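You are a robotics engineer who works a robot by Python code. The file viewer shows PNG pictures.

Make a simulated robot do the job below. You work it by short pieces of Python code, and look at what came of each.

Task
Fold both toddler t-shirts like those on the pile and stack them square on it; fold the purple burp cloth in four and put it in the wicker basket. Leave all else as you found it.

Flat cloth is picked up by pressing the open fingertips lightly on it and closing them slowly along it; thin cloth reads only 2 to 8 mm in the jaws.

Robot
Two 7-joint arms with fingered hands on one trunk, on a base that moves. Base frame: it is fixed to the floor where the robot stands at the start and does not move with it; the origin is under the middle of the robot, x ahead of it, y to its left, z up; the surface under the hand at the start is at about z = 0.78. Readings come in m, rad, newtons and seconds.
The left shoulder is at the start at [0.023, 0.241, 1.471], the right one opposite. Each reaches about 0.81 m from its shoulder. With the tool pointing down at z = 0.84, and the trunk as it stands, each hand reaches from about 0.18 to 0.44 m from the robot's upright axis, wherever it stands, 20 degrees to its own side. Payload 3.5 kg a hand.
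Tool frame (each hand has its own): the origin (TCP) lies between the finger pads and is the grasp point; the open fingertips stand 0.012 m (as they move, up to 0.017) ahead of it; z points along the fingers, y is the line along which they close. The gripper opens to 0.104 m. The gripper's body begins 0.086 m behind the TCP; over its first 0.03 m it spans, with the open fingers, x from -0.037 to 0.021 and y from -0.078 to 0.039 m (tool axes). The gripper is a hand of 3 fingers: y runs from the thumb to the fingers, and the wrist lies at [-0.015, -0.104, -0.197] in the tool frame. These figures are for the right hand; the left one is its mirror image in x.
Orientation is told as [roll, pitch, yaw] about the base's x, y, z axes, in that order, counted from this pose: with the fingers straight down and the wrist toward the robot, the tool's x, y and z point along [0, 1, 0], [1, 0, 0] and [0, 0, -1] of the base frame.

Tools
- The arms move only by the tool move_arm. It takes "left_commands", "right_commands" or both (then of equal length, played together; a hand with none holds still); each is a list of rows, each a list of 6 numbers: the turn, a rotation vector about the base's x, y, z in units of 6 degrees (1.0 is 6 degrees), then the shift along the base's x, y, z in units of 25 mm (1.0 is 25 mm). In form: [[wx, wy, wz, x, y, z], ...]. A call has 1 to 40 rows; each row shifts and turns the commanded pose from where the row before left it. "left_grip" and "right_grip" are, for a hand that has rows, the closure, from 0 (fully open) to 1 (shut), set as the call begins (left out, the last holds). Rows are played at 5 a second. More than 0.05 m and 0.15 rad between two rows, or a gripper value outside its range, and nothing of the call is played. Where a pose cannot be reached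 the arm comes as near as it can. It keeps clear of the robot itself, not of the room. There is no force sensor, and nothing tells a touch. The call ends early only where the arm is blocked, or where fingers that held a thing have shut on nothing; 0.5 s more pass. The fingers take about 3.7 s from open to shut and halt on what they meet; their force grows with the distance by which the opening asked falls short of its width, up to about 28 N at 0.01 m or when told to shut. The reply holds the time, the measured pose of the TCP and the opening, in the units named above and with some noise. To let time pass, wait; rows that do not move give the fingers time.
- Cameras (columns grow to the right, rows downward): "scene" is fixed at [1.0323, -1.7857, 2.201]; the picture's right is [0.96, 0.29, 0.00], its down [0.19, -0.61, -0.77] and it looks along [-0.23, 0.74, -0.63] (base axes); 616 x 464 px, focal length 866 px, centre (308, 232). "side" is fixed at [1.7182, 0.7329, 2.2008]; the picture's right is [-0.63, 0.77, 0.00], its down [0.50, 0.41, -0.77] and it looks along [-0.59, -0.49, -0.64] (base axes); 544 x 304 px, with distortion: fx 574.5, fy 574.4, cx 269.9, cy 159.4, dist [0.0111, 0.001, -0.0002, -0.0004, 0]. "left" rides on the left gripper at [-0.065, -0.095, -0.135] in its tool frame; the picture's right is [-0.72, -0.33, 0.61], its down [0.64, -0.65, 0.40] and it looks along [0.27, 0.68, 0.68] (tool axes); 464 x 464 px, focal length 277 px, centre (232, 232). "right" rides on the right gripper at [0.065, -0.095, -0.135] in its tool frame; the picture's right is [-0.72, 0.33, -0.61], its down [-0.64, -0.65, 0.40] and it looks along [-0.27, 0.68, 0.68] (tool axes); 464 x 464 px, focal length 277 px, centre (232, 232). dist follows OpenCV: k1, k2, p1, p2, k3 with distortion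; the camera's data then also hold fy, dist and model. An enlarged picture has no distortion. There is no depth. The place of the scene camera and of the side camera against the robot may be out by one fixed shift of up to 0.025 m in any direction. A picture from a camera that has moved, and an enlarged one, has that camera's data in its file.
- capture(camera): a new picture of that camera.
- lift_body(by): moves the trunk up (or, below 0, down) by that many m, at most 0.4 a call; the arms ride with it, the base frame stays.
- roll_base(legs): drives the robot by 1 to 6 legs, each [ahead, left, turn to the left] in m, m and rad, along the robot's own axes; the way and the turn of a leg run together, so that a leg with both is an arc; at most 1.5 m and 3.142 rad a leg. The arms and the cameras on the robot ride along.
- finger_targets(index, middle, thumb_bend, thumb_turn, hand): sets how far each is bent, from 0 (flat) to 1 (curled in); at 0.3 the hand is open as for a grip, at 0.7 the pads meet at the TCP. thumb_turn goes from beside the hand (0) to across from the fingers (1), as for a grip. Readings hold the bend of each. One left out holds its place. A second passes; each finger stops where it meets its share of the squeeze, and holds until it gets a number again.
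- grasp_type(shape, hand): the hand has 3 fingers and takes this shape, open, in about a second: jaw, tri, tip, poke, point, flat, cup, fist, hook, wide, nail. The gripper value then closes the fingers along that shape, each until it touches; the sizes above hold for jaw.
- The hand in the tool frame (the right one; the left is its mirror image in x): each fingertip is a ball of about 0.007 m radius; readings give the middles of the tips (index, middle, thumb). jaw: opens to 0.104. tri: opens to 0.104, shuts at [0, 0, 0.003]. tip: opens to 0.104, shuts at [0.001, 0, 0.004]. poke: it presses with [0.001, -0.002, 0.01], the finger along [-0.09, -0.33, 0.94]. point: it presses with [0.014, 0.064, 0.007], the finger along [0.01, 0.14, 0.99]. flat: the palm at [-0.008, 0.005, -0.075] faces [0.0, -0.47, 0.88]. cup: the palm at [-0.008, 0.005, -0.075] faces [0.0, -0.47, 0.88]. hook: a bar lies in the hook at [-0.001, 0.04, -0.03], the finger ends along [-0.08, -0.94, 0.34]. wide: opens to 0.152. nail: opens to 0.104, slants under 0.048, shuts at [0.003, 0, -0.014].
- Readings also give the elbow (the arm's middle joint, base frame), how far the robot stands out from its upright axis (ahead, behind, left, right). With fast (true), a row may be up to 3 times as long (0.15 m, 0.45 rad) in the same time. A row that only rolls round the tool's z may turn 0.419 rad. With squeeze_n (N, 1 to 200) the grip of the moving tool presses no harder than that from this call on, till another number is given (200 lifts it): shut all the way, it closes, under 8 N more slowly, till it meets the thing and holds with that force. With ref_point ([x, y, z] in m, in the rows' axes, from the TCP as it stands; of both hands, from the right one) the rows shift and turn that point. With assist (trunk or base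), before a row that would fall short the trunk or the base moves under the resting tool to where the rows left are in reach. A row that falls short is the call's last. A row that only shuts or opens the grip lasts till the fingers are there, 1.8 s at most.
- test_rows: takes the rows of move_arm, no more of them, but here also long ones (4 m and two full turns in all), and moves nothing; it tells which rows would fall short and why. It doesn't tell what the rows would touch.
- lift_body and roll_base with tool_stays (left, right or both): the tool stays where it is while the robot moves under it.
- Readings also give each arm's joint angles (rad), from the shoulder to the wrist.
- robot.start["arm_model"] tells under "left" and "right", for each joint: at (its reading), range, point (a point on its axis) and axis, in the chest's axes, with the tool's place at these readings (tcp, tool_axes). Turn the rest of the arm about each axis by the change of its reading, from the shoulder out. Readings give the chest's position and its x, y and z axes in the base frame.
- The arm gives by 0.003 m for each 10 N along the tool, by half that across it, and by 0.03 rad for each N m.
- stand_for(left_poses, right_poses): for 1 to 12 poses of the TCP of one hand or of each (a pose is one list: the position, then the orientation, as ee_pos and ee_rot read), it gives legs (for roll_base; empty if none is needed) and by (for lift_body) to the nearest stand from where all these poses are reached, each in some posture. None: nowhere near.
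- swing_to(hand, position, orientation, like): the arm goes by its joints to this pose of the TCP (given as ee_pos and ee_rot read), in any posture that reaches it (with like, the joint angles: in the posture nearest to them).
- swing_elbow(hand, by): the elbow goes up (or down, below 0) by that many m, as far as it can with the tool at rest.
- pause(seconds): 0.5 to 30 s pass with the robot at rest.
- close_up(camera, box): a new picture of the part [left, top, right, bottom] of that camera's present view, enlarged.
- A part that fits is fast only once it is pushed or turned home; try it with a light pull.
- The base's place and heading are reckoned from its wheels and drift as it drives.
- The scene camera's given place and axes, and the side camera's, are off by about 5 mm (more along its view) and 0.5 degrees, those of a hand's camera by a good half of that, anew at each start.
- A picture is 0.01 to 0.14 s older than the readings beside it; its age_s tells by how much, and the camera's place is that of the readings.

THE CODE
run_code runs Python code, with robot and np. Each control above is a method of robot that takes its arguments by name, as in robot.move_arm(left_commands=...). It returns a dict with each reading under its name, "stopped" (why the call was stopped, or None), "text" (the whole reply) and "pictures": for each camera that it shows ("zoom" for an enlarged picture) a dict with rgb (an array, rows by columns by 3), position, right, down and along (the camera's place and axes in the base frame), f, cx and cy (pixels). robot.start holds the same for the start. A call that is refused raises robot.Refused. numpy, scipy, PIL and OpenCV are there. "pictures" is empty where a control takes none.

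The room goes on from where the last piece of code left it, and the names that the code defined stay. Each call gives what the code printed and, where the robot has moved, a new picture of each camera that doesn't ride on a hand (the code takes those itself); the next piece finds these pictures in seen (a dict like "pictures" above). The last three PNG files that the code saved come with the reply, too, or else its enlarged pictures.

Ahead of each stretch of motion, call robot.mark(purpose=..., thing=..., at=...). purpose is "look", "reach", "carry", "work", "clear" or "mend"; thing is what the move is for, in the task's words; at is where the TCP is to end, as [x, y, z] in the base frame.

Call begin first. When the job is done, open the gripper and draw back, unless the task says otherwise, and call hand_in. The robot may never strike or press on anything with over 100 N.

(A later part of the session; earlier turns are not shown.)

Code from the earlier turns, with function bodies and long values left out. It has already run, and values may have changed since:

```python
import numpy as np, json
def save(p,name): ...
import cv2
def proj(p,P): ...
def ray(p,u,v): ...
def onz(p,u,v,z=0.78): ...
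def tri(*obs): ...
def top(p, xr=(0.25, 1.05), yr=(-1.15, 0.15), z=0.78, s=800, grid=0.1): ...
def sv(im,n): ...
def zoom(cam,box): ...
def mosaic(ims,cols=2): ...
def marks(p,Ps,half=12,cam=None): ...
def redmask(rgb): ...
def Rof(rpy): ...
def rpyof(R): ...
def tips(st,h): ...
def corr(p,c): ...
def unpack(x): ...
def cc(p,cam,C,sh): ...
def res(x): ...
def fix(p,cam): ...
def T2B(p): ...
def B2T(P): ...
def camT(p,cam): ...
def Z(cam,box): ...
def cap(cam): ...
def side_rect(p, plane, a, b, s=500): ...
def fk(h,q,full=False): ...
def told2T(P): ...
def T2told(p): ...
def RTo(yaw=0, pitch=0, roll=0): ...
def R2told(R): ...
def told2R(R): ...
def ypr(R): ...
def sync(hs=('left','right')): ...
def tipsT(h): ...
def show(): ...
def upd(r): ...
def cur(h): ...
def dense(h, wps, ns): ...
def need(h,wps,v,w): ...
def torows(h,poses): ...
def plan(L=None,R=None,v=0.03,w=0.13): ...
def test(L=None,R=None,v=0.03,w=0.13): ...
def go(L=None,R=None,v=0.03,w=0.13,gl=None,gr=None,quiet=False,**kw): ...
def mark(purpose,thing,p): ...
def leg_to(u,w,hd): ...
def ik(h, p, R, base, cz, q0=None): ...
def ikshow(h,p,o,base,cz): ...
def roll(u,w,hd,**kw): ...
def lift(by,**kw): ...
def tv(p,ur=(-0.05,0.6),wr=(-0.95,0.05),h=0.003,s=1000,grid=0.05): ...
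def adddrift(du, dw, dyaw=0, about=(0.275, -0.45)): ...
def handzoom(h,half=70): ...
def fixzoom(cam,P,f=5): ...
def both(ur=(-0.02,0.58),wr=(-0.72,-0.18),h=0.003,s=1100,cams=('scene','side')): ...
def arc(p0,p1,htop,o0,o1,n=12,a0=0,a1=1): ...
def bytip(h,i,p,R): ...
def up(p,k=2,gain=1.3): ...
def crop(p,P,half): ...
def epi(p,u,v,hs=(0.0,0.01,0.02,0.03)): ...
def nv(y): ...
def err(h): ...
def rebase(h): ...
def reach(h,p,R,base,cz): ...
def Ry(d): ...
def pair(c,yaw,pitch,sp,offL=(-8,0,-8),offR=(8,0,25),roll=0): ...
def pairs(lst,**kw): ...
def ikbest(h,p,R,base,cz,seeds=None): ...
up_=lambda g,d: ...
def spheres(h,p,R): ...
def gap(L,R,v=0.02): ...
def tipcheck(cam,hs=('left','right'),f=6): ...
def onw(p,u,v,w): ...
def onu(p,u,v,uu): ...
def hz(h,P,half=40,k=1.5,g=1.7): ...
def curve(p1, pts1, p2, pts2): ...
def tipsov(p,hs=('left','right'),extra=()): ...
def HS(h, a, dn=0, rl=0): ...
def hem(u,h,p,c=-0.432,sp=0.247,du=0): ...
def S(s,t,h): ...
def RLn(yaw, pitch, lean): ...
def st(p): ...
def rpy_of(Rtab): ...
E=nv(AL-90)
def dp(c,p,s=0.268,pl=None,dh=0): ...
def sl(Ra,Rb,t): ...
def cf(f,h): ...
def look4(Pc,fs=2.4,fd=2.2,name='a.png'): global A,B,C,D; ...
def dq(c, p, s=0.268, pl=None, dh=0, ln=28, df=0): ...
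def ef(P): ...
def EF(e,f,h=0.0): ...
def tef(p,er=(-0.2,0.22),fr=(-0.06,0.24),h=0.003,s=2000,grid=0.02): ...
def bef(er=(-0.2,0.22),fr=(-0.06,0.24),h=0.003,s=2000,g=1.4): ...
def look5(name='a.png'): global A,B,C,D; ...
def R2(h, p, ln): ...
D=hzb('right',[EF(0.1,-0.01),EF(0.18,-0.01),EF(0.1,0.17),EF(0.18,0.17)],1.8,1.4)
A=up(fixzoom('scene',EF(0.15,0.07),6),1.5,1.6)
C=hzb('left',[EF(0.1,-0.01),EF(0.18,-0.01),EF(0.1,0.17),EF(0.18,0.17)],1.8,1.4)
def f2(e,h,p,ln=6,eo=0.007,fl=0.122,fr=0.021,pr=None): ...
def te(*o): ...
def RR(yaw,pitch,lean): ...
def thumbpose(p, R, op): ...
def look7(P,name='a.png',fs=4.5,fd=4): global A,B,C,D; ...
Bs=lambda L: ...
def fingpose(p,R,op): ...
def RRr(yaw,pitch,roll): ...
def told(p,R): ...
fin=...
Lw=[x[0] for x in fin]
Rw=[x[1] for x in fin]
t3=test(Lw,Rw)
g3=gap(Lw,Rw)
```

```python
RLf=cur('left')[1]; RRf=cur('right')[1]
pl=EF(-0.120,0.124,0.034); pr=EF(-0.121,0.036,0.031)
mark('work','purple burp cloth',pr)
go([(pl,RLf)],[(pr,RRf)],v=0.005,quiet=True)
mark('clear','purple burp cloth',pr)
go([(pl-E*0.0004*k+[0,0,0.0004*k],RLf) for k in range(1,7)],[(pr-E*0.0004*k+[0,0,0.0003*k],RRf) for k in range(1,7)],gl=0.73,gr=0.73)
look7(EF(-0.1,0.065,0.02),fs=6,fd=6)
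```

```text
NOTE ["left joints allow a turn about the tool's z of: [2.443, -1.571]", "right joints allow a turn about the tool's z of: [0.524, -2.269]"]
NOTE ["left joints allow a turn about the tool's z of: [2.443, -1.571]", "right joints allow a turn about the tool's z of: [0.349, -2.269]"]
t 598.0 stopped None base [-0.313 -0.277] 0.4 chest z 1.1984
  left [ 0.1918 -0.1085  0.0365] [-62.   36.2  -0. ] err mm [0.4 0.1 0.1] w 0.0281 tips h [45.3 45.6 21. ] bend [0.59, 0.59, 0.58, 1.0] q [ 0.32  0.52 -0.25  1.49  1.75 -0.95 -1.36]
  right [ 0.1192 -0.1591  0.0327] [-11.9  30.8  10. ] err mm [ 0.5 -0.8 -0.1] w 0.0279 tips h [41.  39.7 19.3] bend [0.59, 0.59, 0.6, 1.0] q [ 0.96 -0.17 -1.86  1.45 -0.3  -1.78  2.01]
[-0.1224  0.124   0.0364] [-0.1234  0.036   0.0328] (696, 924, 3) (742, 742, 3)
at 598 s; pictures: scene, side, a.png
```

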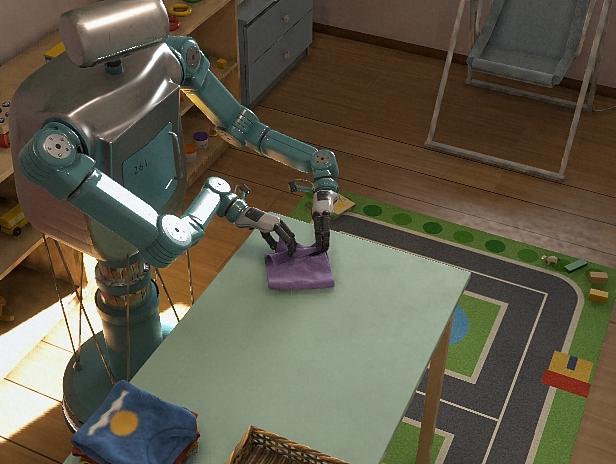

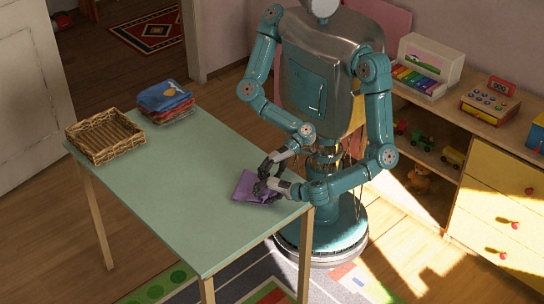

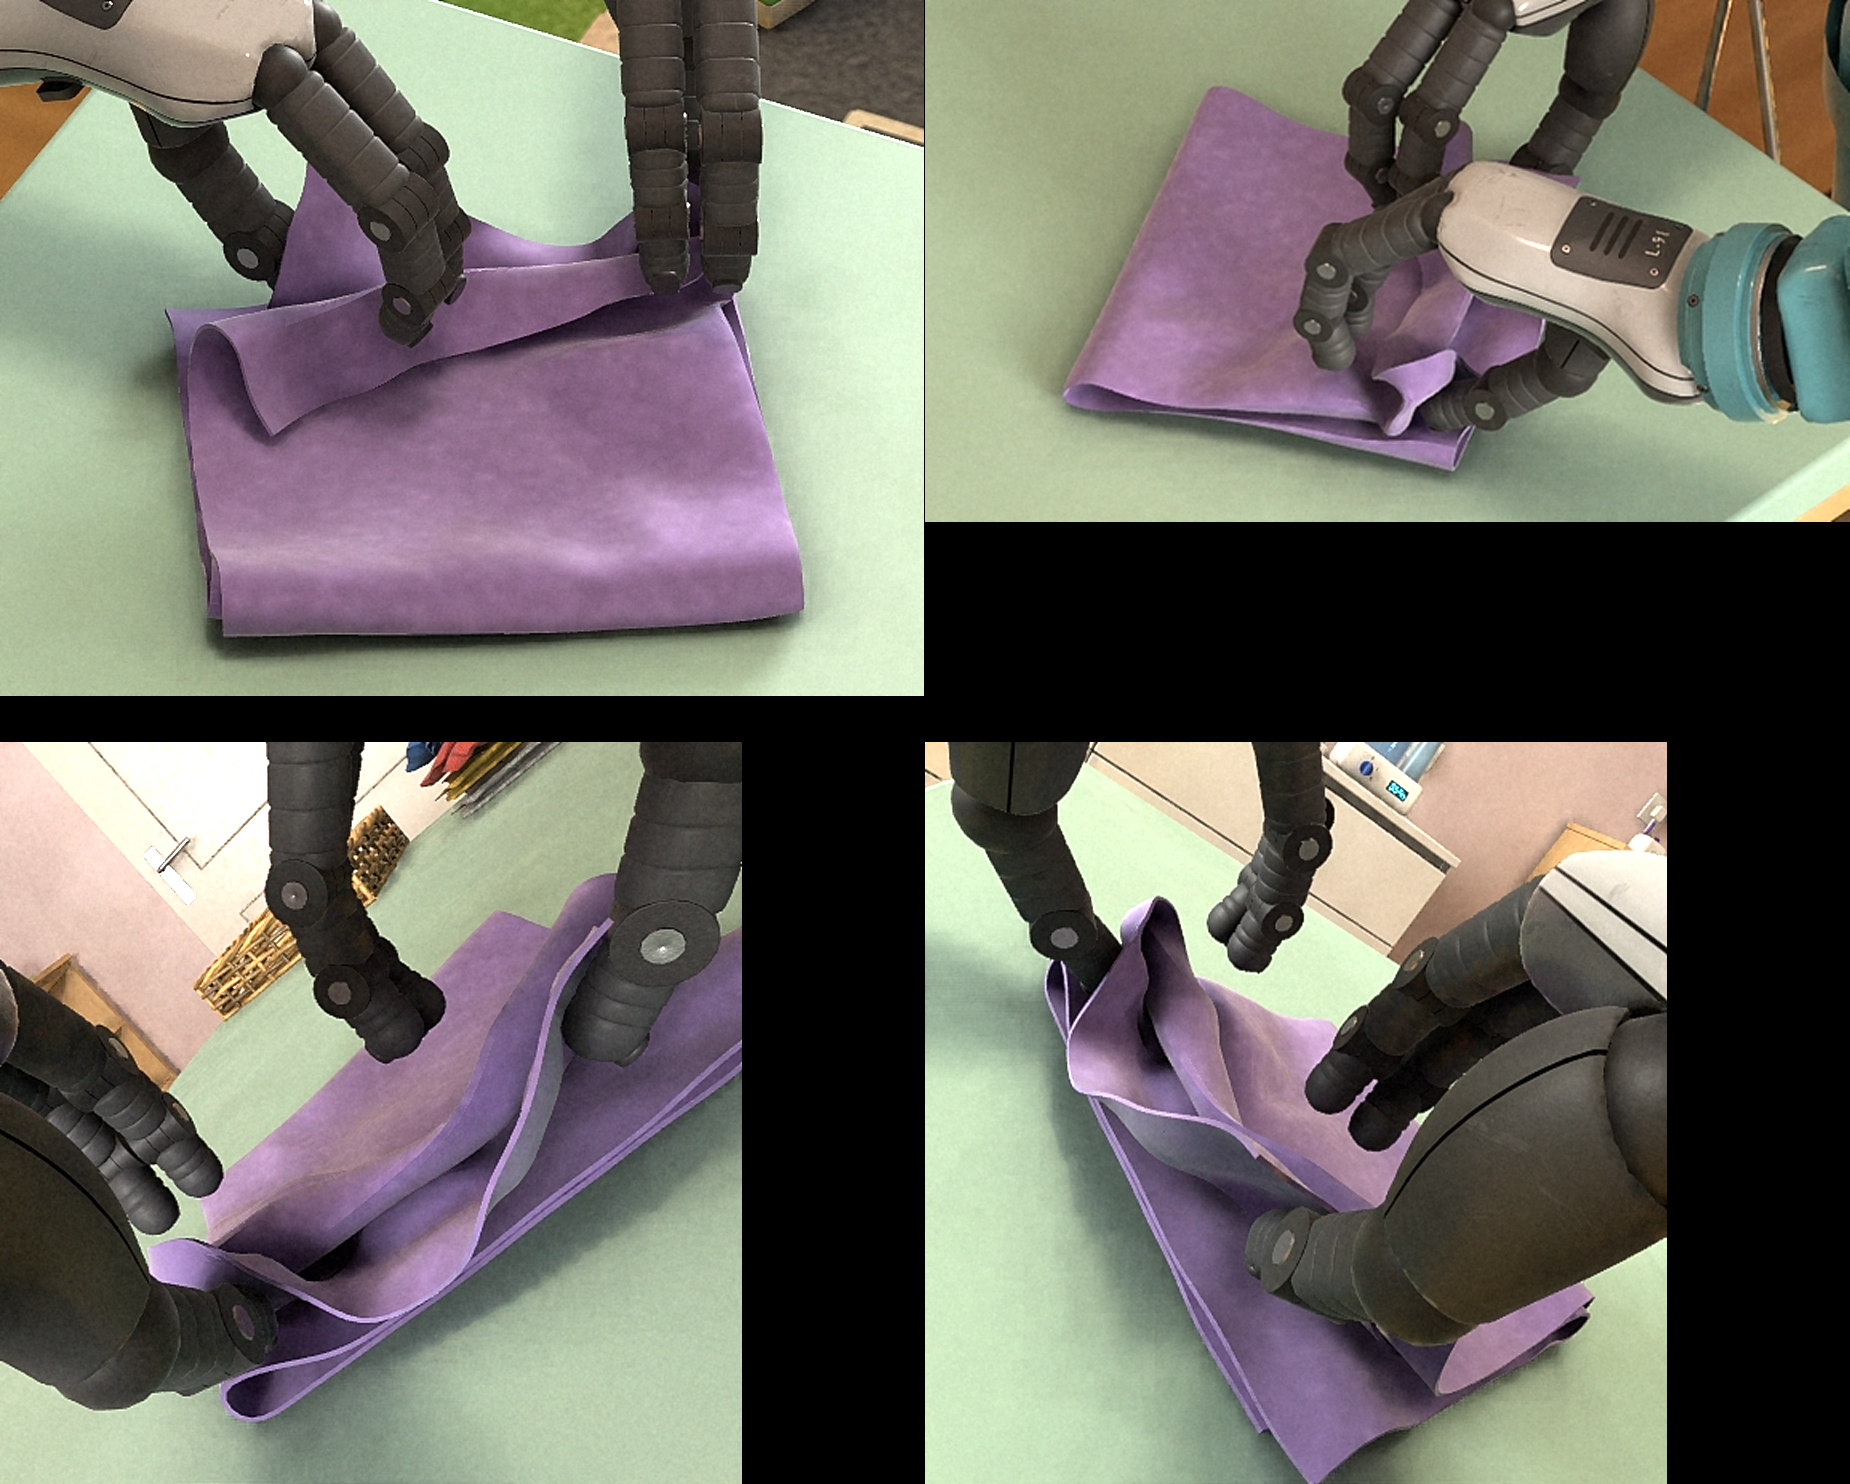

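```python
Pq=EF(-0.1,0.04,0.02)
a1=up(fixzoom('scene',Pq,6),1.8,1.7); b1=up(fixzoom('side',Pq,6),2,1.5)
for x,y in ((272,435),(320,402),(400,368),(470,347),(540,330),(620,305)):
    print((x,y),[ef(onz(A,x,y,hh))[:2] for hh in (0.012,0.018,0.024,0.03)])
def marks(p,pts,col=(0,255,0)):
    im=p['rgb'].copy()
    for i,P in enumerate(pts):
        u,v=proj(p,P)
        if abs(u)<5000 and abs(v)<5000: cv2.circle(im,(int(u),int(v)),3,col,1); cv2.putText(im,str(i),(int(u)+4,int(v)),0,0.45,col,1)
    return im
pts=[onz(A,272,435,hh) for hh in (0.01,0.015,0.02,0.025,0.03)]+[onz(A,400,368,hh) for hh in (0.01,0.015,0.02,0.025,0.03)]
sv(mosaic([a1['rgb'],marks(b1,pts),marks(hz('left',Pq,90,1.8,1.4),pts),marks(hz('right',Pq,140,1.8,1.4),pts)]),'a.png')
print([ef(t) for t in tipsT('right')],[ef(t) for t in tipsT('left')])
```

```text
(272, 435) [array([-0.0854,  0.0099]), array([-0.0787,  0.0091]), array([-0.072 ,  0.0082]), array([-0.0654,  0.0073])]
(320, 402) [array([-0.0966,  0.0249]), array([-0.0899,  0.0239]), array([-0.0831,  0.023 ]), array([-0.0764,  0.022 ])]
(400, 368) [array([-0.1068,  0.0487]), array([-0.1001,  0.0477]), array([-0.0933,  0.0466]), array([-0.0866,  0.0456])]
(470, 347) [array([-0.1123,  0.0692]), array([-0.1055,  0.0681]), array([-0.0987,  0.0669]), array([-0.0919,  0.0658])]
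(540, 330) [array([-0.1161,  0.0895]), array([-0.1093,  0.0883]), array([-0.1025,  0.087 ]), array([-0.0957,  0.0858])]
(620, 305) [array([-0.1228,  0.1133]), array([-0.116 ,  0.1119]), array([-0.1091,  0.1106]), array([-0.1023,  0.1093])]
[array([-0.1127,  0.0543,  0.041 ]), array([-0.0995,  0.0431,  0.0397]), array([-0.1349,  0.0251,  0.0193])] [array([-0.1038,  0.1151,  0.0453]), array([-0.1014,  0.1324,  0.0456]), array([-0.1382,  0.1265,  0.021 ])]
at 598 s; pictures: none, as the robot has not moved
```

```python
c1=hz('left',Pq,90,1.8,1.4); d1=hz('right',Pq,140,1.8,1.4)
sv(mosaic([a1['rgb'],marks(b1,pts),marks(c1,pts),marks(d1,pts)]),'cuff1.png')
```

```text
at 598 s; pictures: none, as the robot has not moved
```

```python
sv(a1['rgb'],'a.png'); sv(marks(b1,pts),'b.png'); sv(mosaic([marks(c1,pts),marks(d1,pts)]),'c.png')
```

```text
at 598 s; pictures: a.png, b.png, c.png
```

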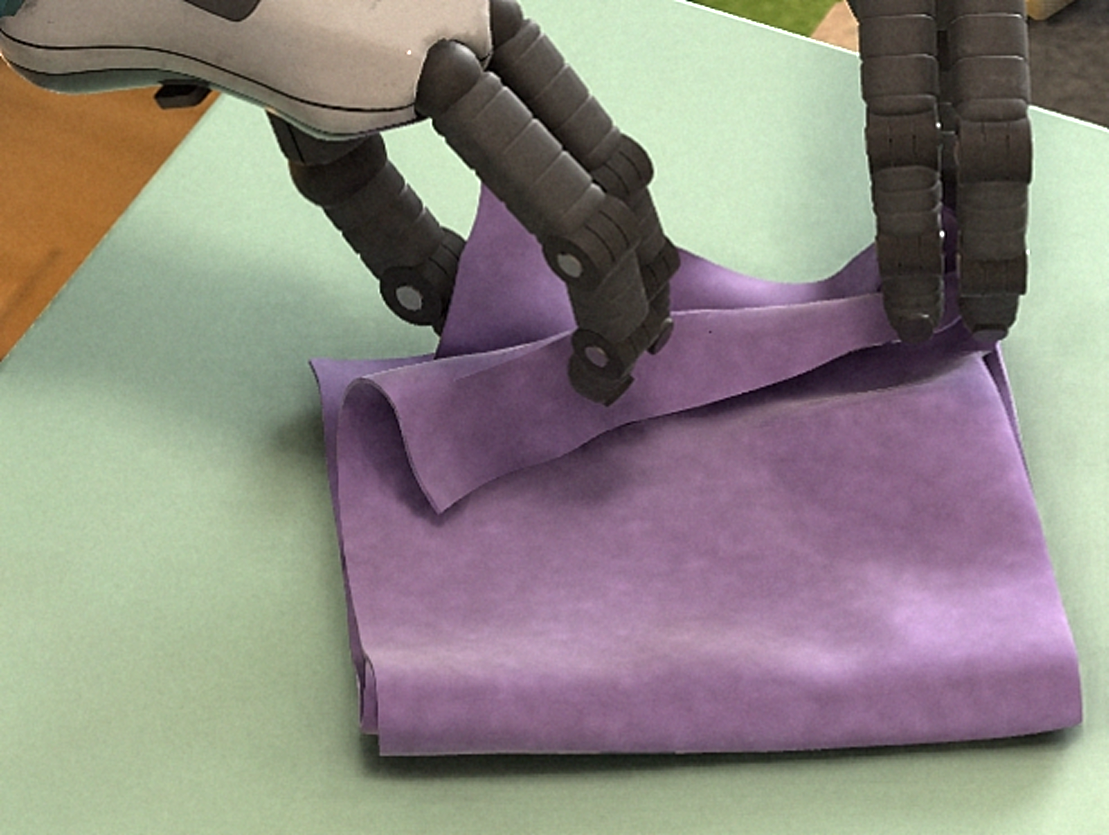

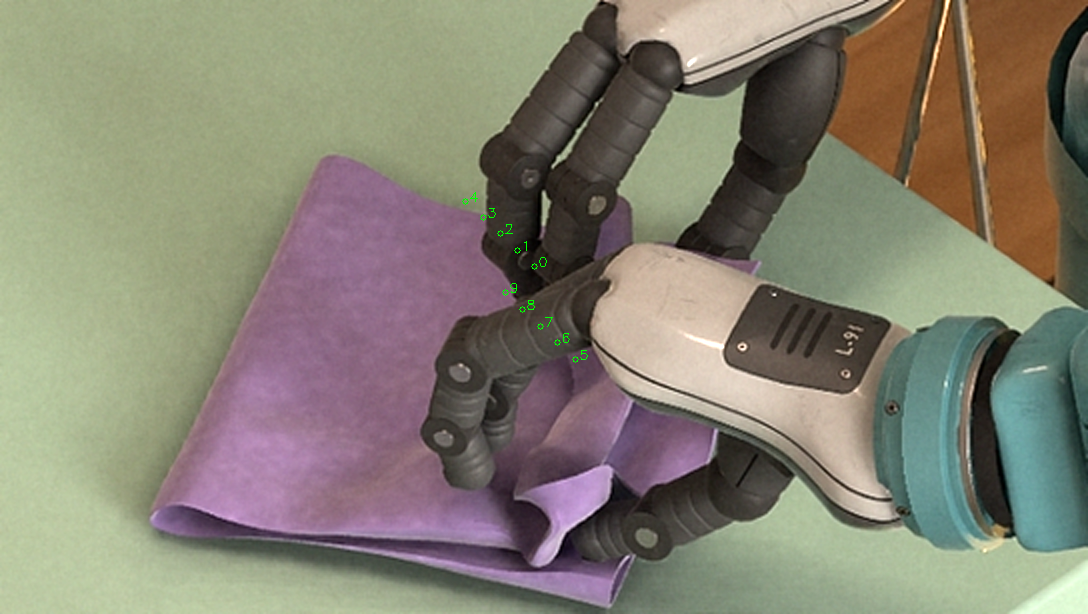

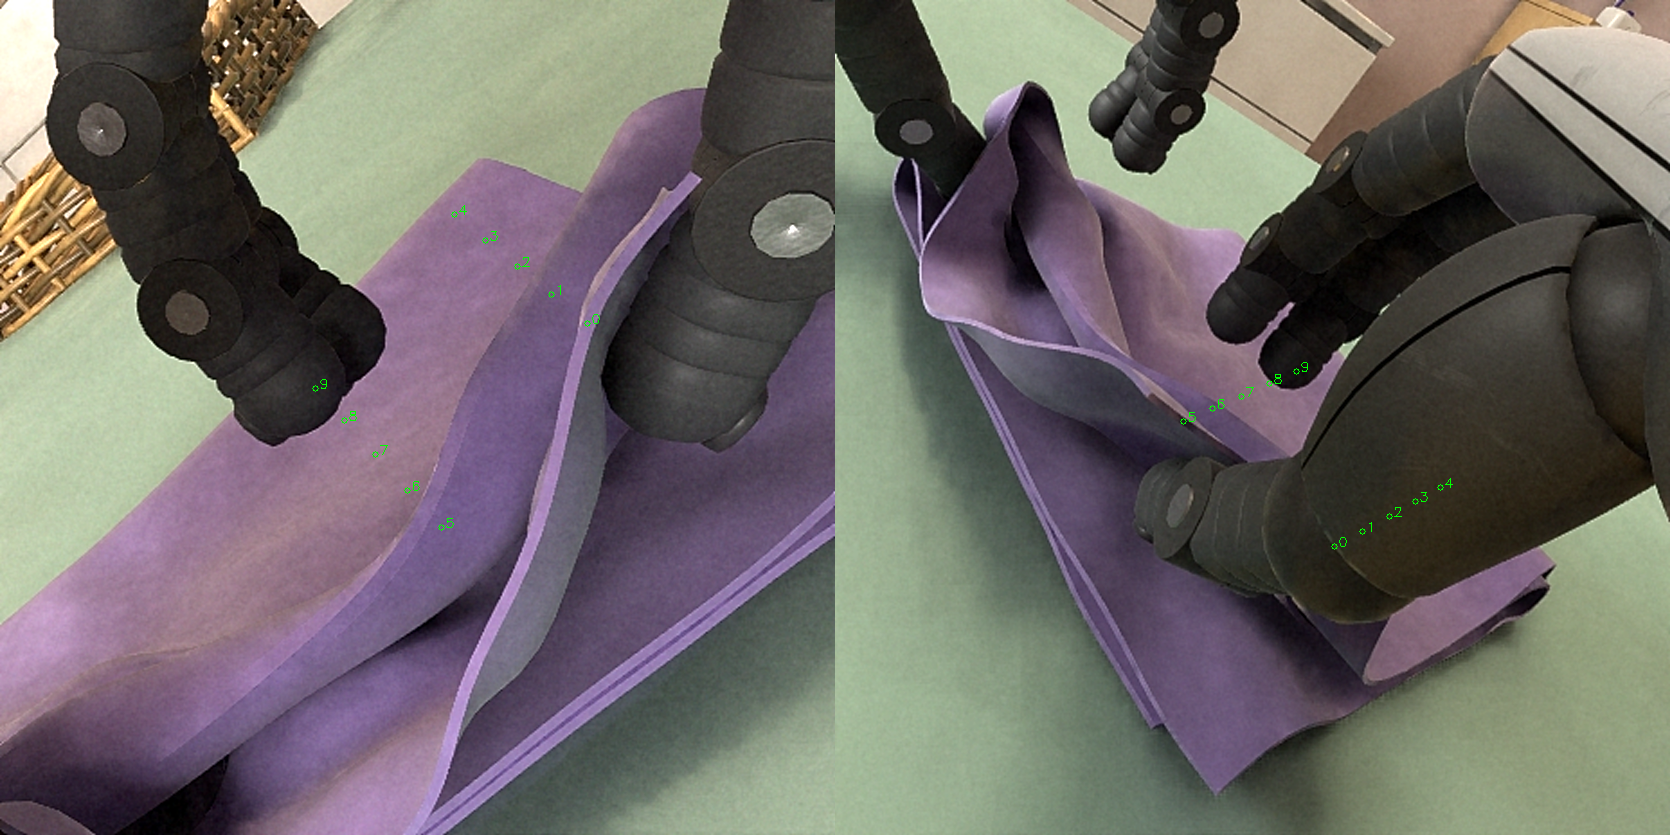

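```python
pL,RLc=cur('left'); pR,RRc=cur('right'); op=0.055
def fingL(p,R,op): return (np.array(p)-R@np.array([0.0025,op/2+0.007,0.004]),R)
Lw=[fingL(EF(-0.099,0.122,0.044),RTo(-61,24,0),0.041),fingL(EF(-0.09,0.112,0.034),RTo(-60,10,0),op),fingL(EF(-0.088,0.100,0.0205),RTo(-60,-2,0),op)]
Rw=[(pR-nv(-15)*0.018+[0,0,-0.002],RTo(-12,22,8)),(pR-nv(-15)*0.05+[0,0,-0.003],RTo(-10,14,6)),(pR-nv(-15)*0.055+[0,-0.05,0.05],RTo(0,10,4))]
for w in Lw: print(ef(w[0]),ef(w[0]+w[1]@np.array([0,-op/2-0.0075,0.003])))
t3=test(Lw,Rw); g3=gap(Lw,Rw)
```

```text
[-0.1259  0.1223  0.0365] [-0.1564  0.1255  0.0195]
[-0.1248  0.1125  0.0319] [-0.1586  0.1155  0.0229]
[-0.1224  0.1005  0.0257] [-0.1574  0.1036  0.0239]
TEST 7 every row is in reach
left fingertips at the last pose, as now bent (base frame): [[0.558, -0.219, 0.8], [0.574, -0.212, 0.8], [0.548, -0.177, 0.802]]
right fingertips at the last pose, as now bent (base frame): [[0.462, -0.251, 0.862], [0.461, -0.268, 0.861], [0.419, -0.251, 0.855]]
min gap 0.039 at row 0 of 8 [6, 6]
at 598 s; pictures: scene, side
```

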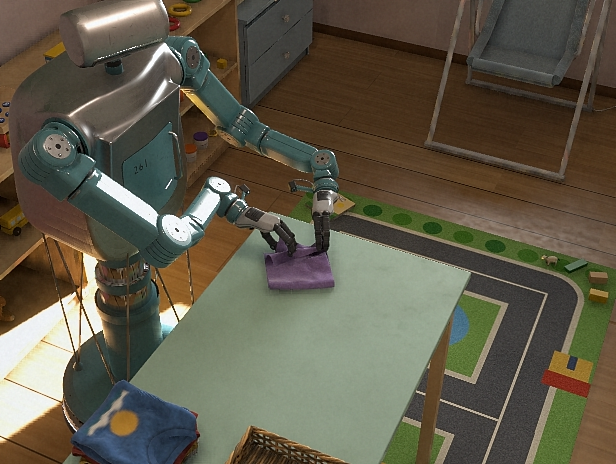

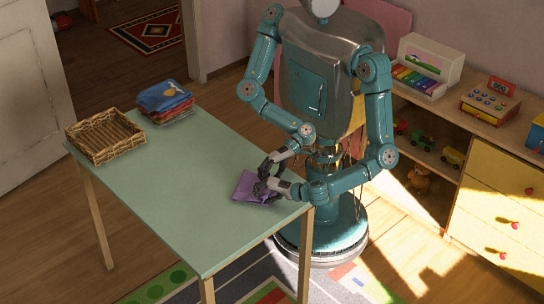

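```python
mark('clear','purple burp cloth',Rw[-1][0])
go([Lw[0],Lw[1],(Lw[1][0]+[0,0,1e-4],Lw[1][1])],Rw,v=[0.006,0.01,0.02],gl=1-op/0.104)
look7(EF(-0.1,0.065,0.02),fs=6,fd=6); print([ef(t) for t in tipsT('left')])
```

```text
NOTE ["left joints allow a turn about the tool's z of: [2.793, -2.094]", "right joints allow a turn about the tool's z of: [0.349, -4.712]"]
t 601.0 stopped None base [-0.313 -0.277] 0.4 chest z 1.199
  left [ 0.1804 -0.1132  0.0317] [-60.1   9.9   0.1] err mm [-0.3  0.  -0.3] w 0.0531 tips h [33.9 33.2 22.5] bend [0.49, 0.49, 0.51, 1.0] q [ 0.5   0.62 -0.52  1.7   1.18 -1.03 -0.65]
  right [ 0.0656 -0.1945  0.0828] [-0.1 10.2  3.9] err mm [ 0.1 -0.4  0. ] w 0.0279 tips h [82.9 82.8 76. ] bend [0.59, 0.59, 0.6, 1.0] q [ 0.85  0.02 -1.5   1.95 -0.1  -1.87  1.51]
[-0.1248  0.1125  0.032 ] [-0.1246 -0.028   0.0828] (696, 924, 3) (742, 742, 3)
[array([-0.091 ,  0.103 ,  0.0339]), array([-0.0882,  0.1207,  0.0332]), array([-0.1596,  0.1152,  0.0225])]
at 601 s; pictures: scene, side, a.png
```

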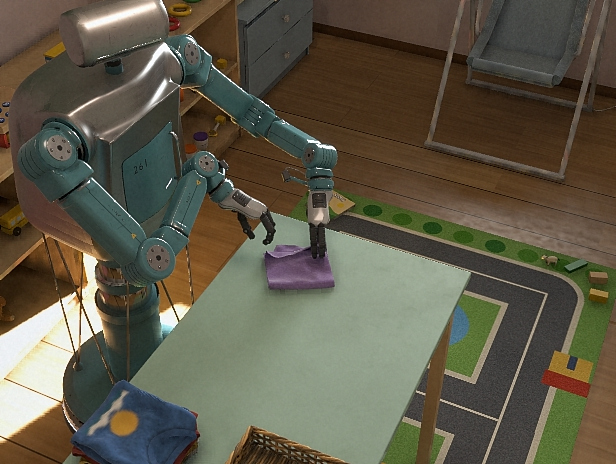

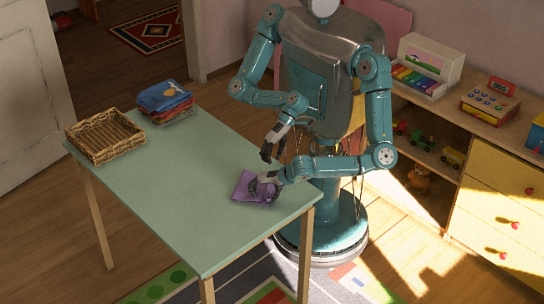

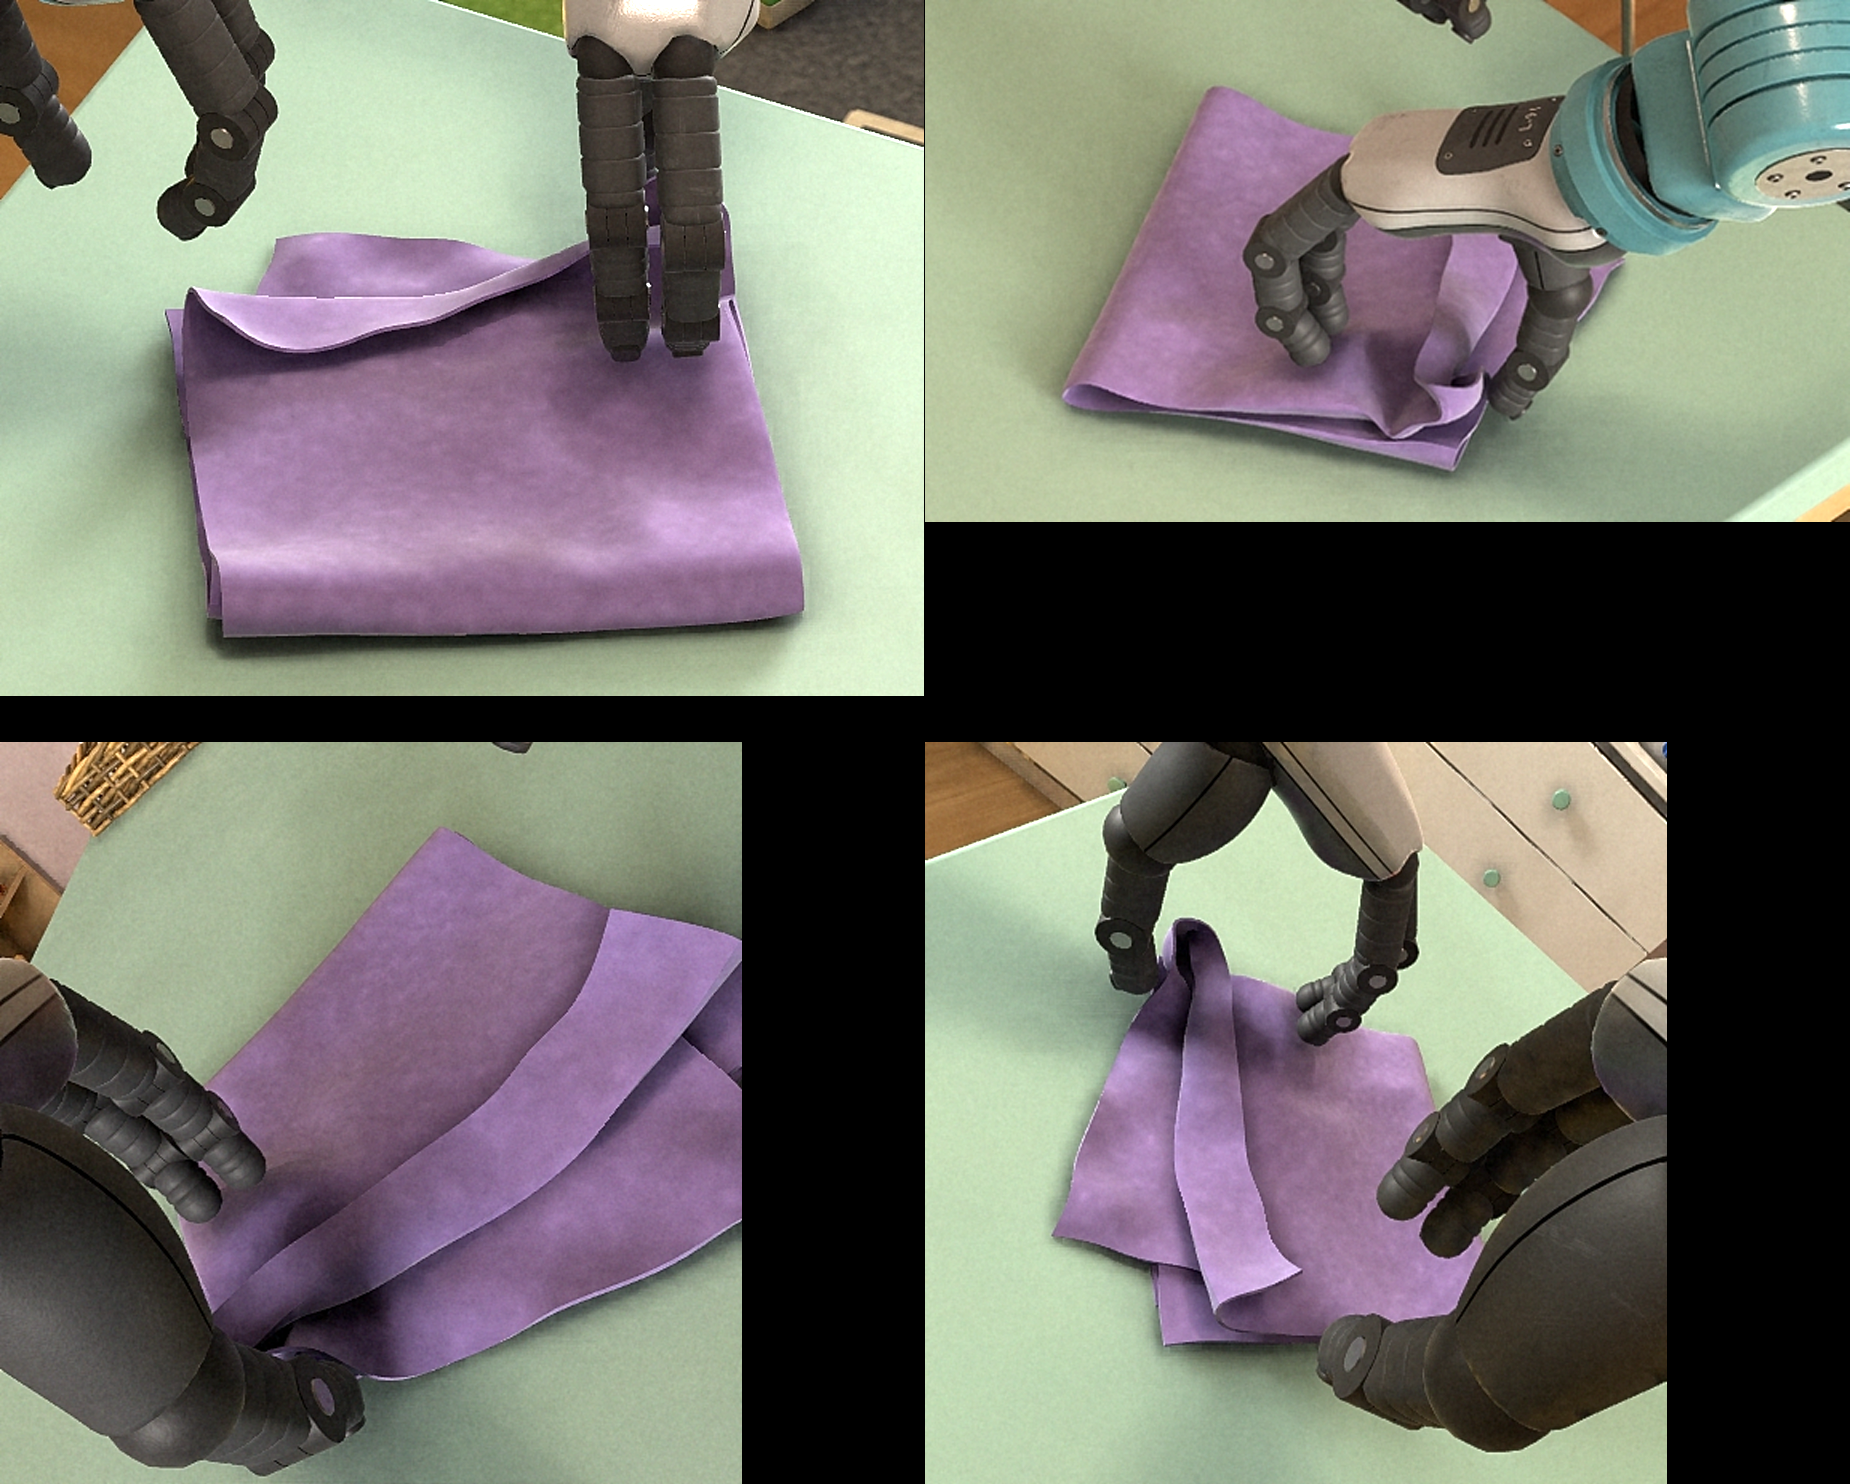

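```python
print('cuff corner',te((C,610,909-742),(D,1302-925,1271-742)),te((A,190,290),(D,1302-925,1271-742)))
print('inner corner',te((A,277,238),(D,1052-925,1236-742)))
print('base top corner',te((A,166,311),(D,1163-925,1346-742)))
X=curve(C,[(x,y-742) for x,y in [(580,990),(520,1060),(470,1115),(400,1165),(320,1220),(250,1280)]],D,[(x-925,y-742) for x,y in [(1302,1271),(1272,1245),(1252,1190),(1245,1120),(1238,1050),(1230,980),(1215,935)]]); print([ef(x) for x in X])
X=curve(C,[(x,y-742) for x,y in [(700,1245),(600,1285),(500,1340),(420,1375)]],D,[(x-925,y-742) for x,y in [(1052,1236),(1072,1180),(1095,1105),(1125,1045),(1150,1000),(1170,940)]]); print([ef(x) for x in X])
```

```text
cuff corner (array([-0.1165, -0.0061,  0.0299]), np.float64(0.0006)) (array([-0.1211, -0.008 ,  0.0357]), np.float64(0.0011))
inner corner (array([-0.1804,  0.0217, -0.0018]), np.float64(0.0042))
base top corner (array([-0.1505, -0.0143,  0.0024]), np.float64(0.0041))
(580, 248) [ 0.0963 -0.1627  0.0344] 0.0 73 240
(520, 318) [ 0.1128 -0.1565  0.0264] 0.0 93 240
(470, 373) [ 0.1286 -0.1514  0.0189] 0.0 107 240
(400, 423) [ 0.1434 -0.1374  0.0256] 0.0001 140 240
(320, 478) [ 0.1589 -0.1213  0.0343] 0.0 176 240
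(250, 538) [ 0.1761 -0.1077  0.0365] 0.0 205 240
[array([-0.1326,  0.0151,  0.0344]), array([-0.1282,  0.0322,  0.0264]), array([-0.1233,  0.048 ,  0.0189]), array([-0.1264,  0.0682,  0.0256]), array([-0.1306,  0.0901,  0.0343]), array([-0.1319,  0.112 ,  0.0365])]
(700, 503) [ 0.0895 -0.1145  0.0072] 0.0 48 200
(600, 543) [ 0.1063 -0.1066  0.0126] 0.0001 77 200
(500, 598) [ 0.1296 -0.1002  0.0054] 0.0 101 200
(420, 633) [ 0.1501 -0.0947  0.0023] 0.0 124 200
[array([-0.176 ,  0.0372,  0.0072]), array([-0.1728,  0.0555,  0.0126]), array([-0.1647,  0.0782,  0.0054]), array([-0.1574,  0.0982,  0.0023])]
at 601 s; pictures: none, as the robot has not moved
```

```python
show()
look7(EF(-0.08,0.06,0.01),fs=6,fd=6)
```

```text
t 601.0 stopped None base [-0.313 -0.277] 0.4 chest z 1.199
  left [ 0.1804 -0.1132  0.0317] [-60.1   9.9   0.1] err mm [-0.3  0.  -0.3] w 0.0531 tips h [33.9 33.2 22.5] bend [0.49, 0.49, 0.51, 1.0] q [ 0.5   0.62 -0.52  1.7   1.18 -1.03 -0.65]
  right [ 0.0656 -0.1945  0.0828] [-0.1 10.2  3.9] err mm [ 0.1 -0.4  0. ] w 0.0279 tips h [82.9 82.8 76. ] bend [0.59, 0.59, 0.6, 1.0] q [ 0.85  0.02 -1.5   1.95 -0.1  -1.87  1.51]
[-0.1248  0.1125  0.032 ] [-0.1246 -0.028   0.0828] (696, 924, 3) (742, 742, 3)
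at 601 s; pictures: a.png
```

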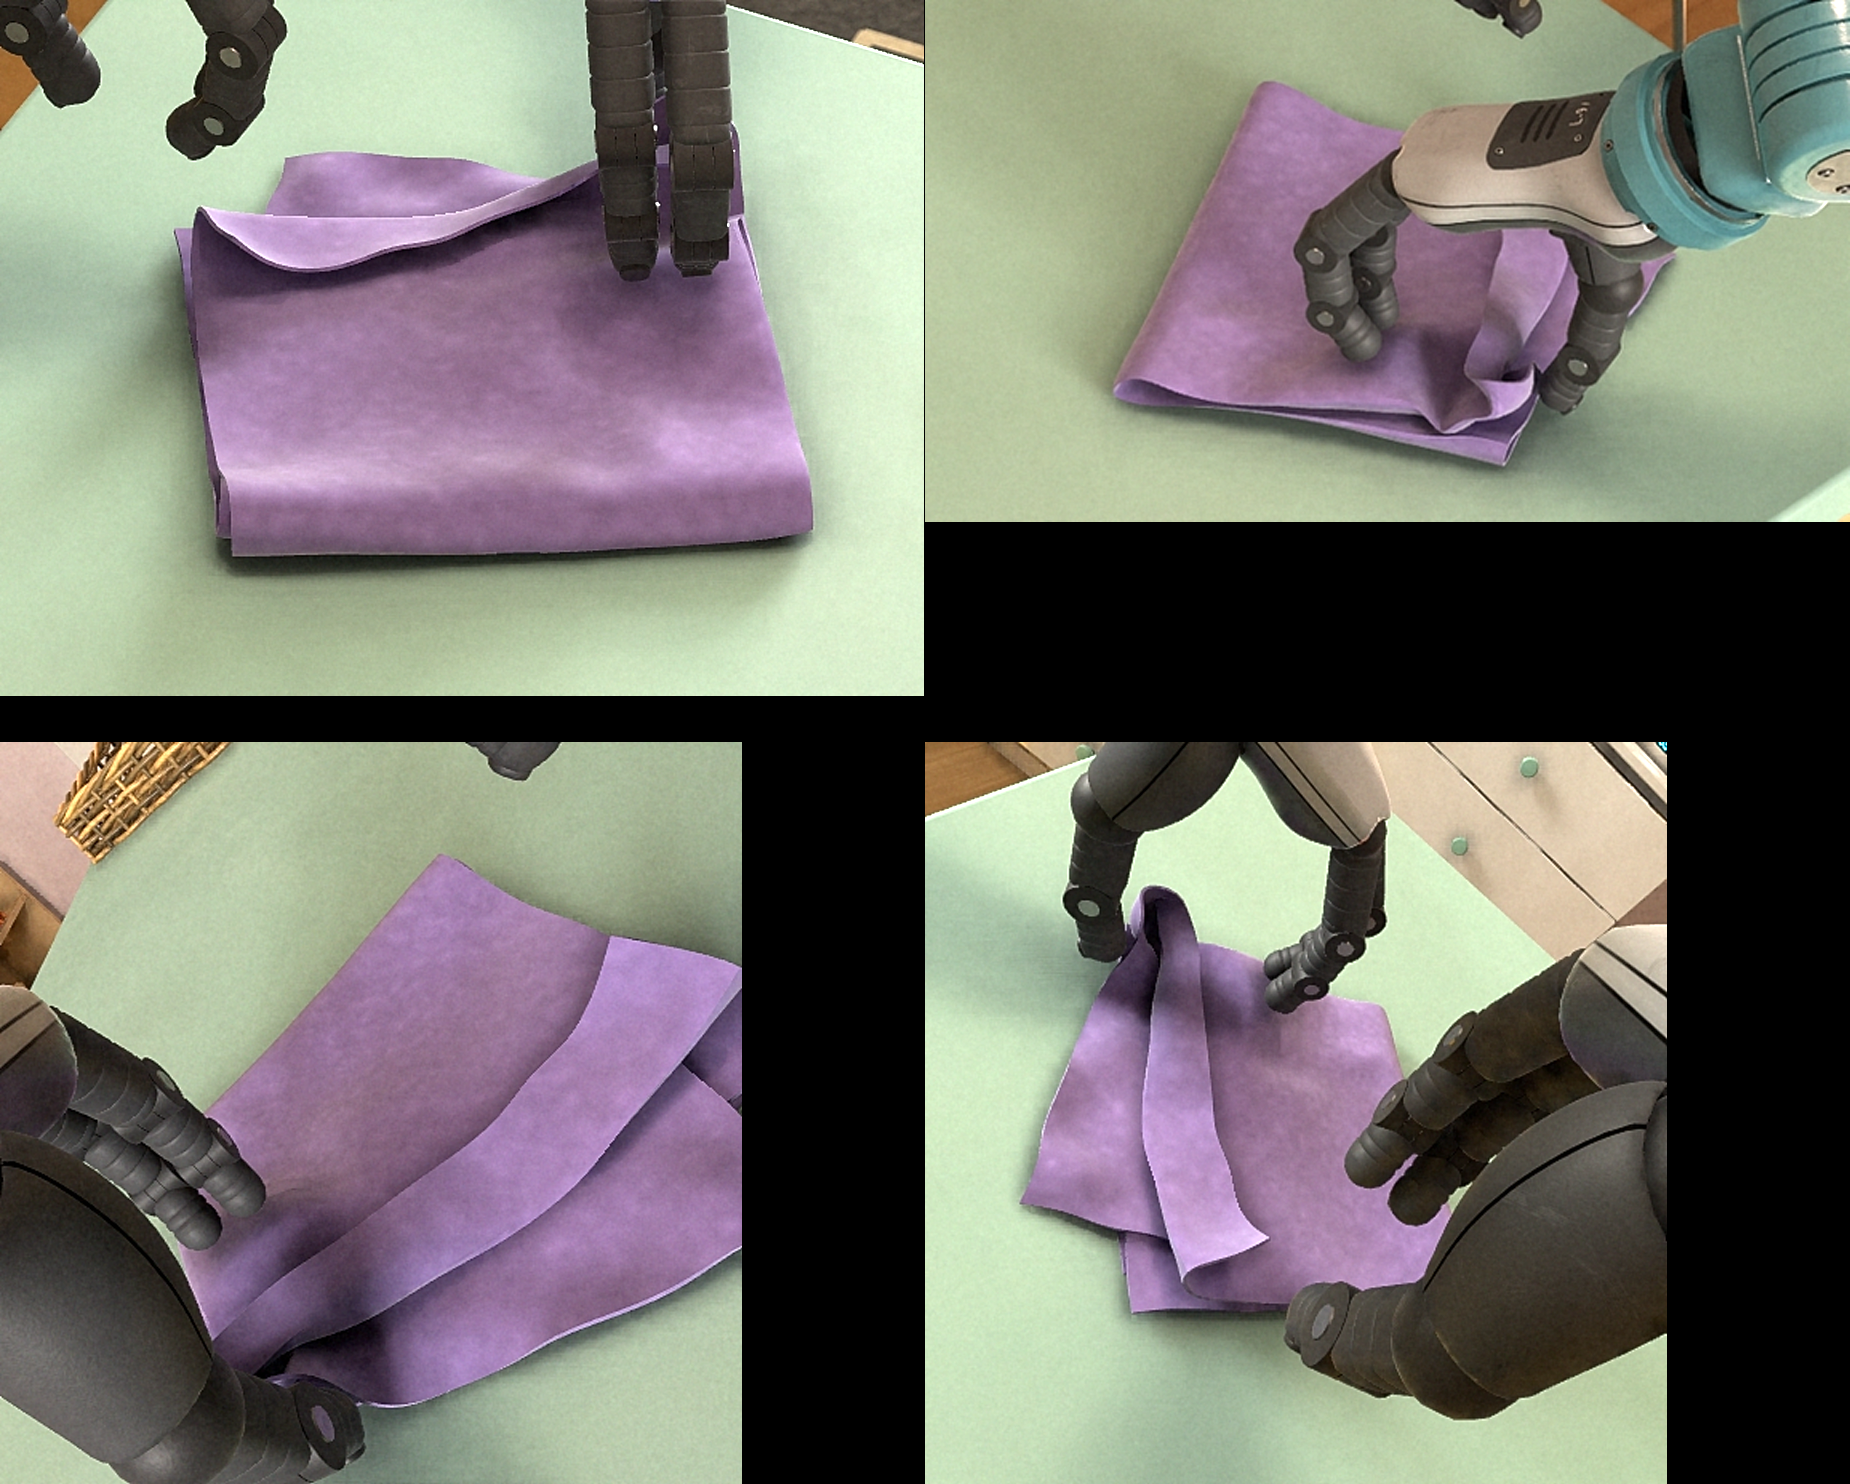

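```python
op=0.053
Rs=RTo(-60,-2,0)
L=[fingL(EF(-0.095,0.105,0.027),RTo(-60,4,0),op),fingL(EF(-0.105,0.100,0.022),Rs,op)]
R=[(np.array([0.06,-0.30,0.14]),RTo(0,15,0)),(np.array([0.08,-0.46,0.20]),RTo(0,25,0))]
print([np.round(l[0],3) for l in L])
t=test(L,R); print(t['text'][:600])
print(gap(L,R))
L2=[fingL(EF(-0.15,0.095,0.023),Rs,op),fingL(EF(-0.15,0.0,0.021),Rs,op)]
print([np.round(l[0],3) for l in L2])
t=test(L+L2,R+[R[-1]]*2); print(t['text'][:600])
print(gap(L+L2,R+[R[-1]]*2))
```

```text
[array([ 0.173, -0.114,  0.029]), array([ 0.163, -0.109,  0.027])]
TEST 11 right hand would fall short: row 2, 3, 4, 5, 6, 7, 8, 9, 10, 11 (row 2: the arm would meet the robot's body; short by 0.017 m and 0.017 rad; the last pose is in reach with the trunk moved by 0.1 m; with assist the robot looks for a place from which the rows are in reach)
left fingertips at the last pose, as now bent (base frame): [[0.555, -0.216, 0.801], [0.571, -0.211, 0.801], [0.535, -0.15, 0.804]]
right fingertips at the last pose, as now bent (base frame): [[0.439, -0.516, 0.984], [0.437, -0.533, 0.984], [0.399, -0.517, 0.967]]
right hand would fall short: row 2, 3, 4, 5, 6, 7, 8, 9, 10, 11 (row 2: the arm would meet the robot's body; short by 0.017 m and 0.017 rad; the last pose is in reach with the trunk moved by 0.1 m; with assist the robot looks for a place from which the rows are in reach)
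left fingertips at the last pose, as now bent (base frame): [[0.555, -0.216, 0.801], [0.571, -0.211, 0.801], [0.535, -0.15, 0.804]]
right fingertips at the last pose, as now bent (base frame): [[0.439, -0.516, 0.984], [0.437, -0.533, 0.984], [0.399, -0.517, 0.967]]
min gap 0.083 at row 0 of 16 [5, 6]
0.08274247060265245
[array([ 0.133, -0.075,  0.028]), array([ 0.055, -0.13 ,  0.026])]
TEST 17 right hand would fall short: row 2, 3, 4, 5, 6, 7, 8, 9, 10, 11 (row 2: the arm would meet the robot's body; short by 0.017 m and 0.017 rad; the last pose is in reach with the trunk moved by 0.1 m; with assist the robot looks for a place from which the rows are in reach)
left fingertips at the last pose, as now bent (base frame): [[0.446, -0.222, 0.8], [0.462, -0.216, 0.8], [0.425, -0.155, 0.803]]
right fingertips at the last pose, as now bent (base frame): [[0.439, -0.516, 0.984], [0.437, -0.533, 0.984], [0.399, -0.517, 0.967]]
right hand would fall short: row 2, 3, 4, 5, 6, 7, 8, 9, 10, 11 (row 2: the arm would meet the robot's body; short by 0.017 m and 0.017 rad; the last pose is in reach with the trunk moved by 0.1 m; with assist the robot looks for a place from which the rows are in reach)
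left fingertips at the last pose, as now bent (base frame): [[0.446, -0.222, 0.8], [0.462, -0.216, 0.8], [0.425, -0.155, 0.803]]
right fingertips at the last pose, as now bent (base frame): [[0.439, -0.516, 0.984], [0.437, -0.533, 0.984], [0.399, -0.517, 0.967]]
min gap 0.083 at row 0 of 24 [5, 6]
0.08274247060265245
at 601 s; pictures: scene, side
```

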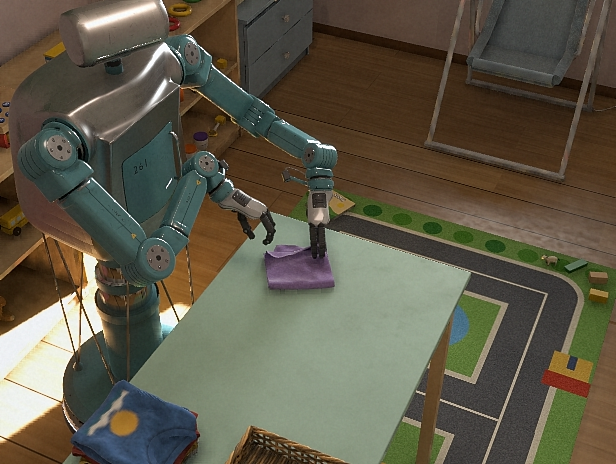

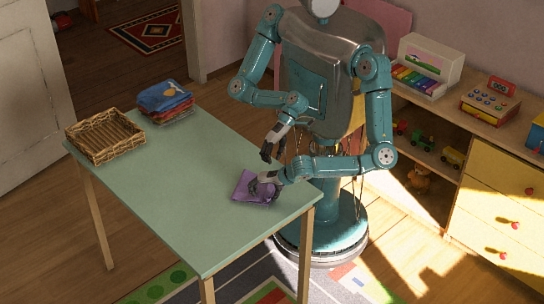

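```python
for R in ([(np.array([0.09,-0.30,0.11]),RTo(5,8,0)),(np.array([0.12,-0.48,0.18]),RTo(10,15,0))],
          [(np.array([0.08,-0.30,0.10]),RTo(10,5,0)),(np.array([0.10,-0.48,0.16]),RTo(15,10,0))],
          [(np.array([0.08,-0.30,0.10]),RTo(15,8,0)),(np.array([0.10,-0.48,0.18]),RTo(25,20,0))],
          [(np.array([0.09,-0.30,0.10]),RTo(0,5,0)),(np.array([0.12,-0.48,0.18]),RTo(0,10,0))]):
    t=test(L,R); print(t['text'].split('\n')[0][:300]); gap(L,R)
```

```text
TEST 11 right hand would fall short: row 10, 11 (row 10: joint 4 at its end (1 is at the shoulder); short by 0.029 m and 0.017 rad; the last pose is in reach with the trunk moved by 0.05 m; with assist the robot looks for a place from which the rows are in reach)
left fingertips at the last pose, as now bent (base frame): [[0.555, -0.217, 0.801], [0.571, -0.211, 0.801], [0.535, -0.15, 0.805]]
right fingertips at the last pose, as now bent (base frame): [[0.476, -0.538, 0.961], [0.477, -0.555, 0.961], [0.434, -0.546, 0.951]]
right hand would fall short: row 10, 11 (row 10: joint 4 at its end (1 is at the shoulder); short by 0.029 m and 0.017 rad; the last pose is in reach with the trunk moved by 0.05 m; with assist the robot looks for a place from which the rows are in reach)
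min gap 0.080 at row 0 of 16 [5, 6]
TEST 11 right hand would fall short: row 10, 11 (row 10: joint 4 at its end (1 is at the shoulder); short by 0.028 m and 0.017 rad; the last pose is in reach with the trunk moved by 0.05 m; with assist the robot looks for a place from which the rows are in reach)
left fingertips at the last pose, as now bent (base frame): [[0.555, -0.217, 0.801], [0.571, -0.211, 0.801], [0.535, -0.15, 0.805]]
right fingertips at the last pose, as now bent (base frame): [[0.455, -0.533, 0.939], [0.458, -0.55, 0.939], [0.414, -0.545, 0.933]]
right hand would fall short: row 10, 11 (row 10: joint 4 at its end (1 is at the shoulder); short by 0.028 m and 0.017 rad; the last pose is in reach with the trunk moved by 0.05 m; with assist the robot looks for a place from which the rows are in reach)
min gap 0.081 at row 0 of 16 [5, 6]
TEST 11 right hand would fall short: row 8, 9, 10, 11 (row 8: joint 4 at its end (1 is at the shoulder); short by 0.018 m and 0.017 rad; the last pose is in reach with the trunk moved by 0.05 m; with assist the robot looks for a place from which the rows are in reach)
left fingertips at the last pose, as now bent (base frame): [[0.555, -0.217, 0.801], [0.571, -0.211, 0.801], [0.535, -0.15, 0.805]]
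right fingertips at the last pose, as now bent (base frame): [[0.453, -0.53, 0.962], [0.459, -0.546, 0.963], [0.416, -0.548, 0.949]]
right hand would fall short: row 8, 9, 10, 11 (row 8: joint 4 at its end (1 is at the shoulder); short by 0.018 m and 0.017 rad; the last pose is in reach with the trunk moved by 0.05 m; with assist the robot looks for a place from which the rows are in reach)
min gap 0.080 at row 0 of 16 [5, 6]
TEST 11 right hand would fall short: row 11 (row 11: joint 4 at its end (1 is at the shoulder); short by 0.01 m and 0.0 rad; the last pose is in reach with the trunk moved by 0.05 m; with assist the robot looks for a place from which the rows are in reach)
left fingertips at the last pose, as now bent (base frame): [[0.555, -0.217, 0.801], [0.571, -0.211, 0.801], [0.535, -0.15, 0.805]]
right fingertips at the last pose, as now bent (base frame): [[0.477, -0.542, 0.959], [0.475, -0.559, 0.959], [0.434, -0.542, 0.952]]
right hand would fall short: row 11 (row 11: joint 4 at its end (1 is at the shoulder); short by 0.01 m and 0.0 rad; the last pose is in reach with the trunk moved by 0.05 m; with assist the robot looks for a place from which the rows are in reach)
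min gap 0.081 at row 0 of 16 [5, 6]
at 601 s; pictures: scene, side
```

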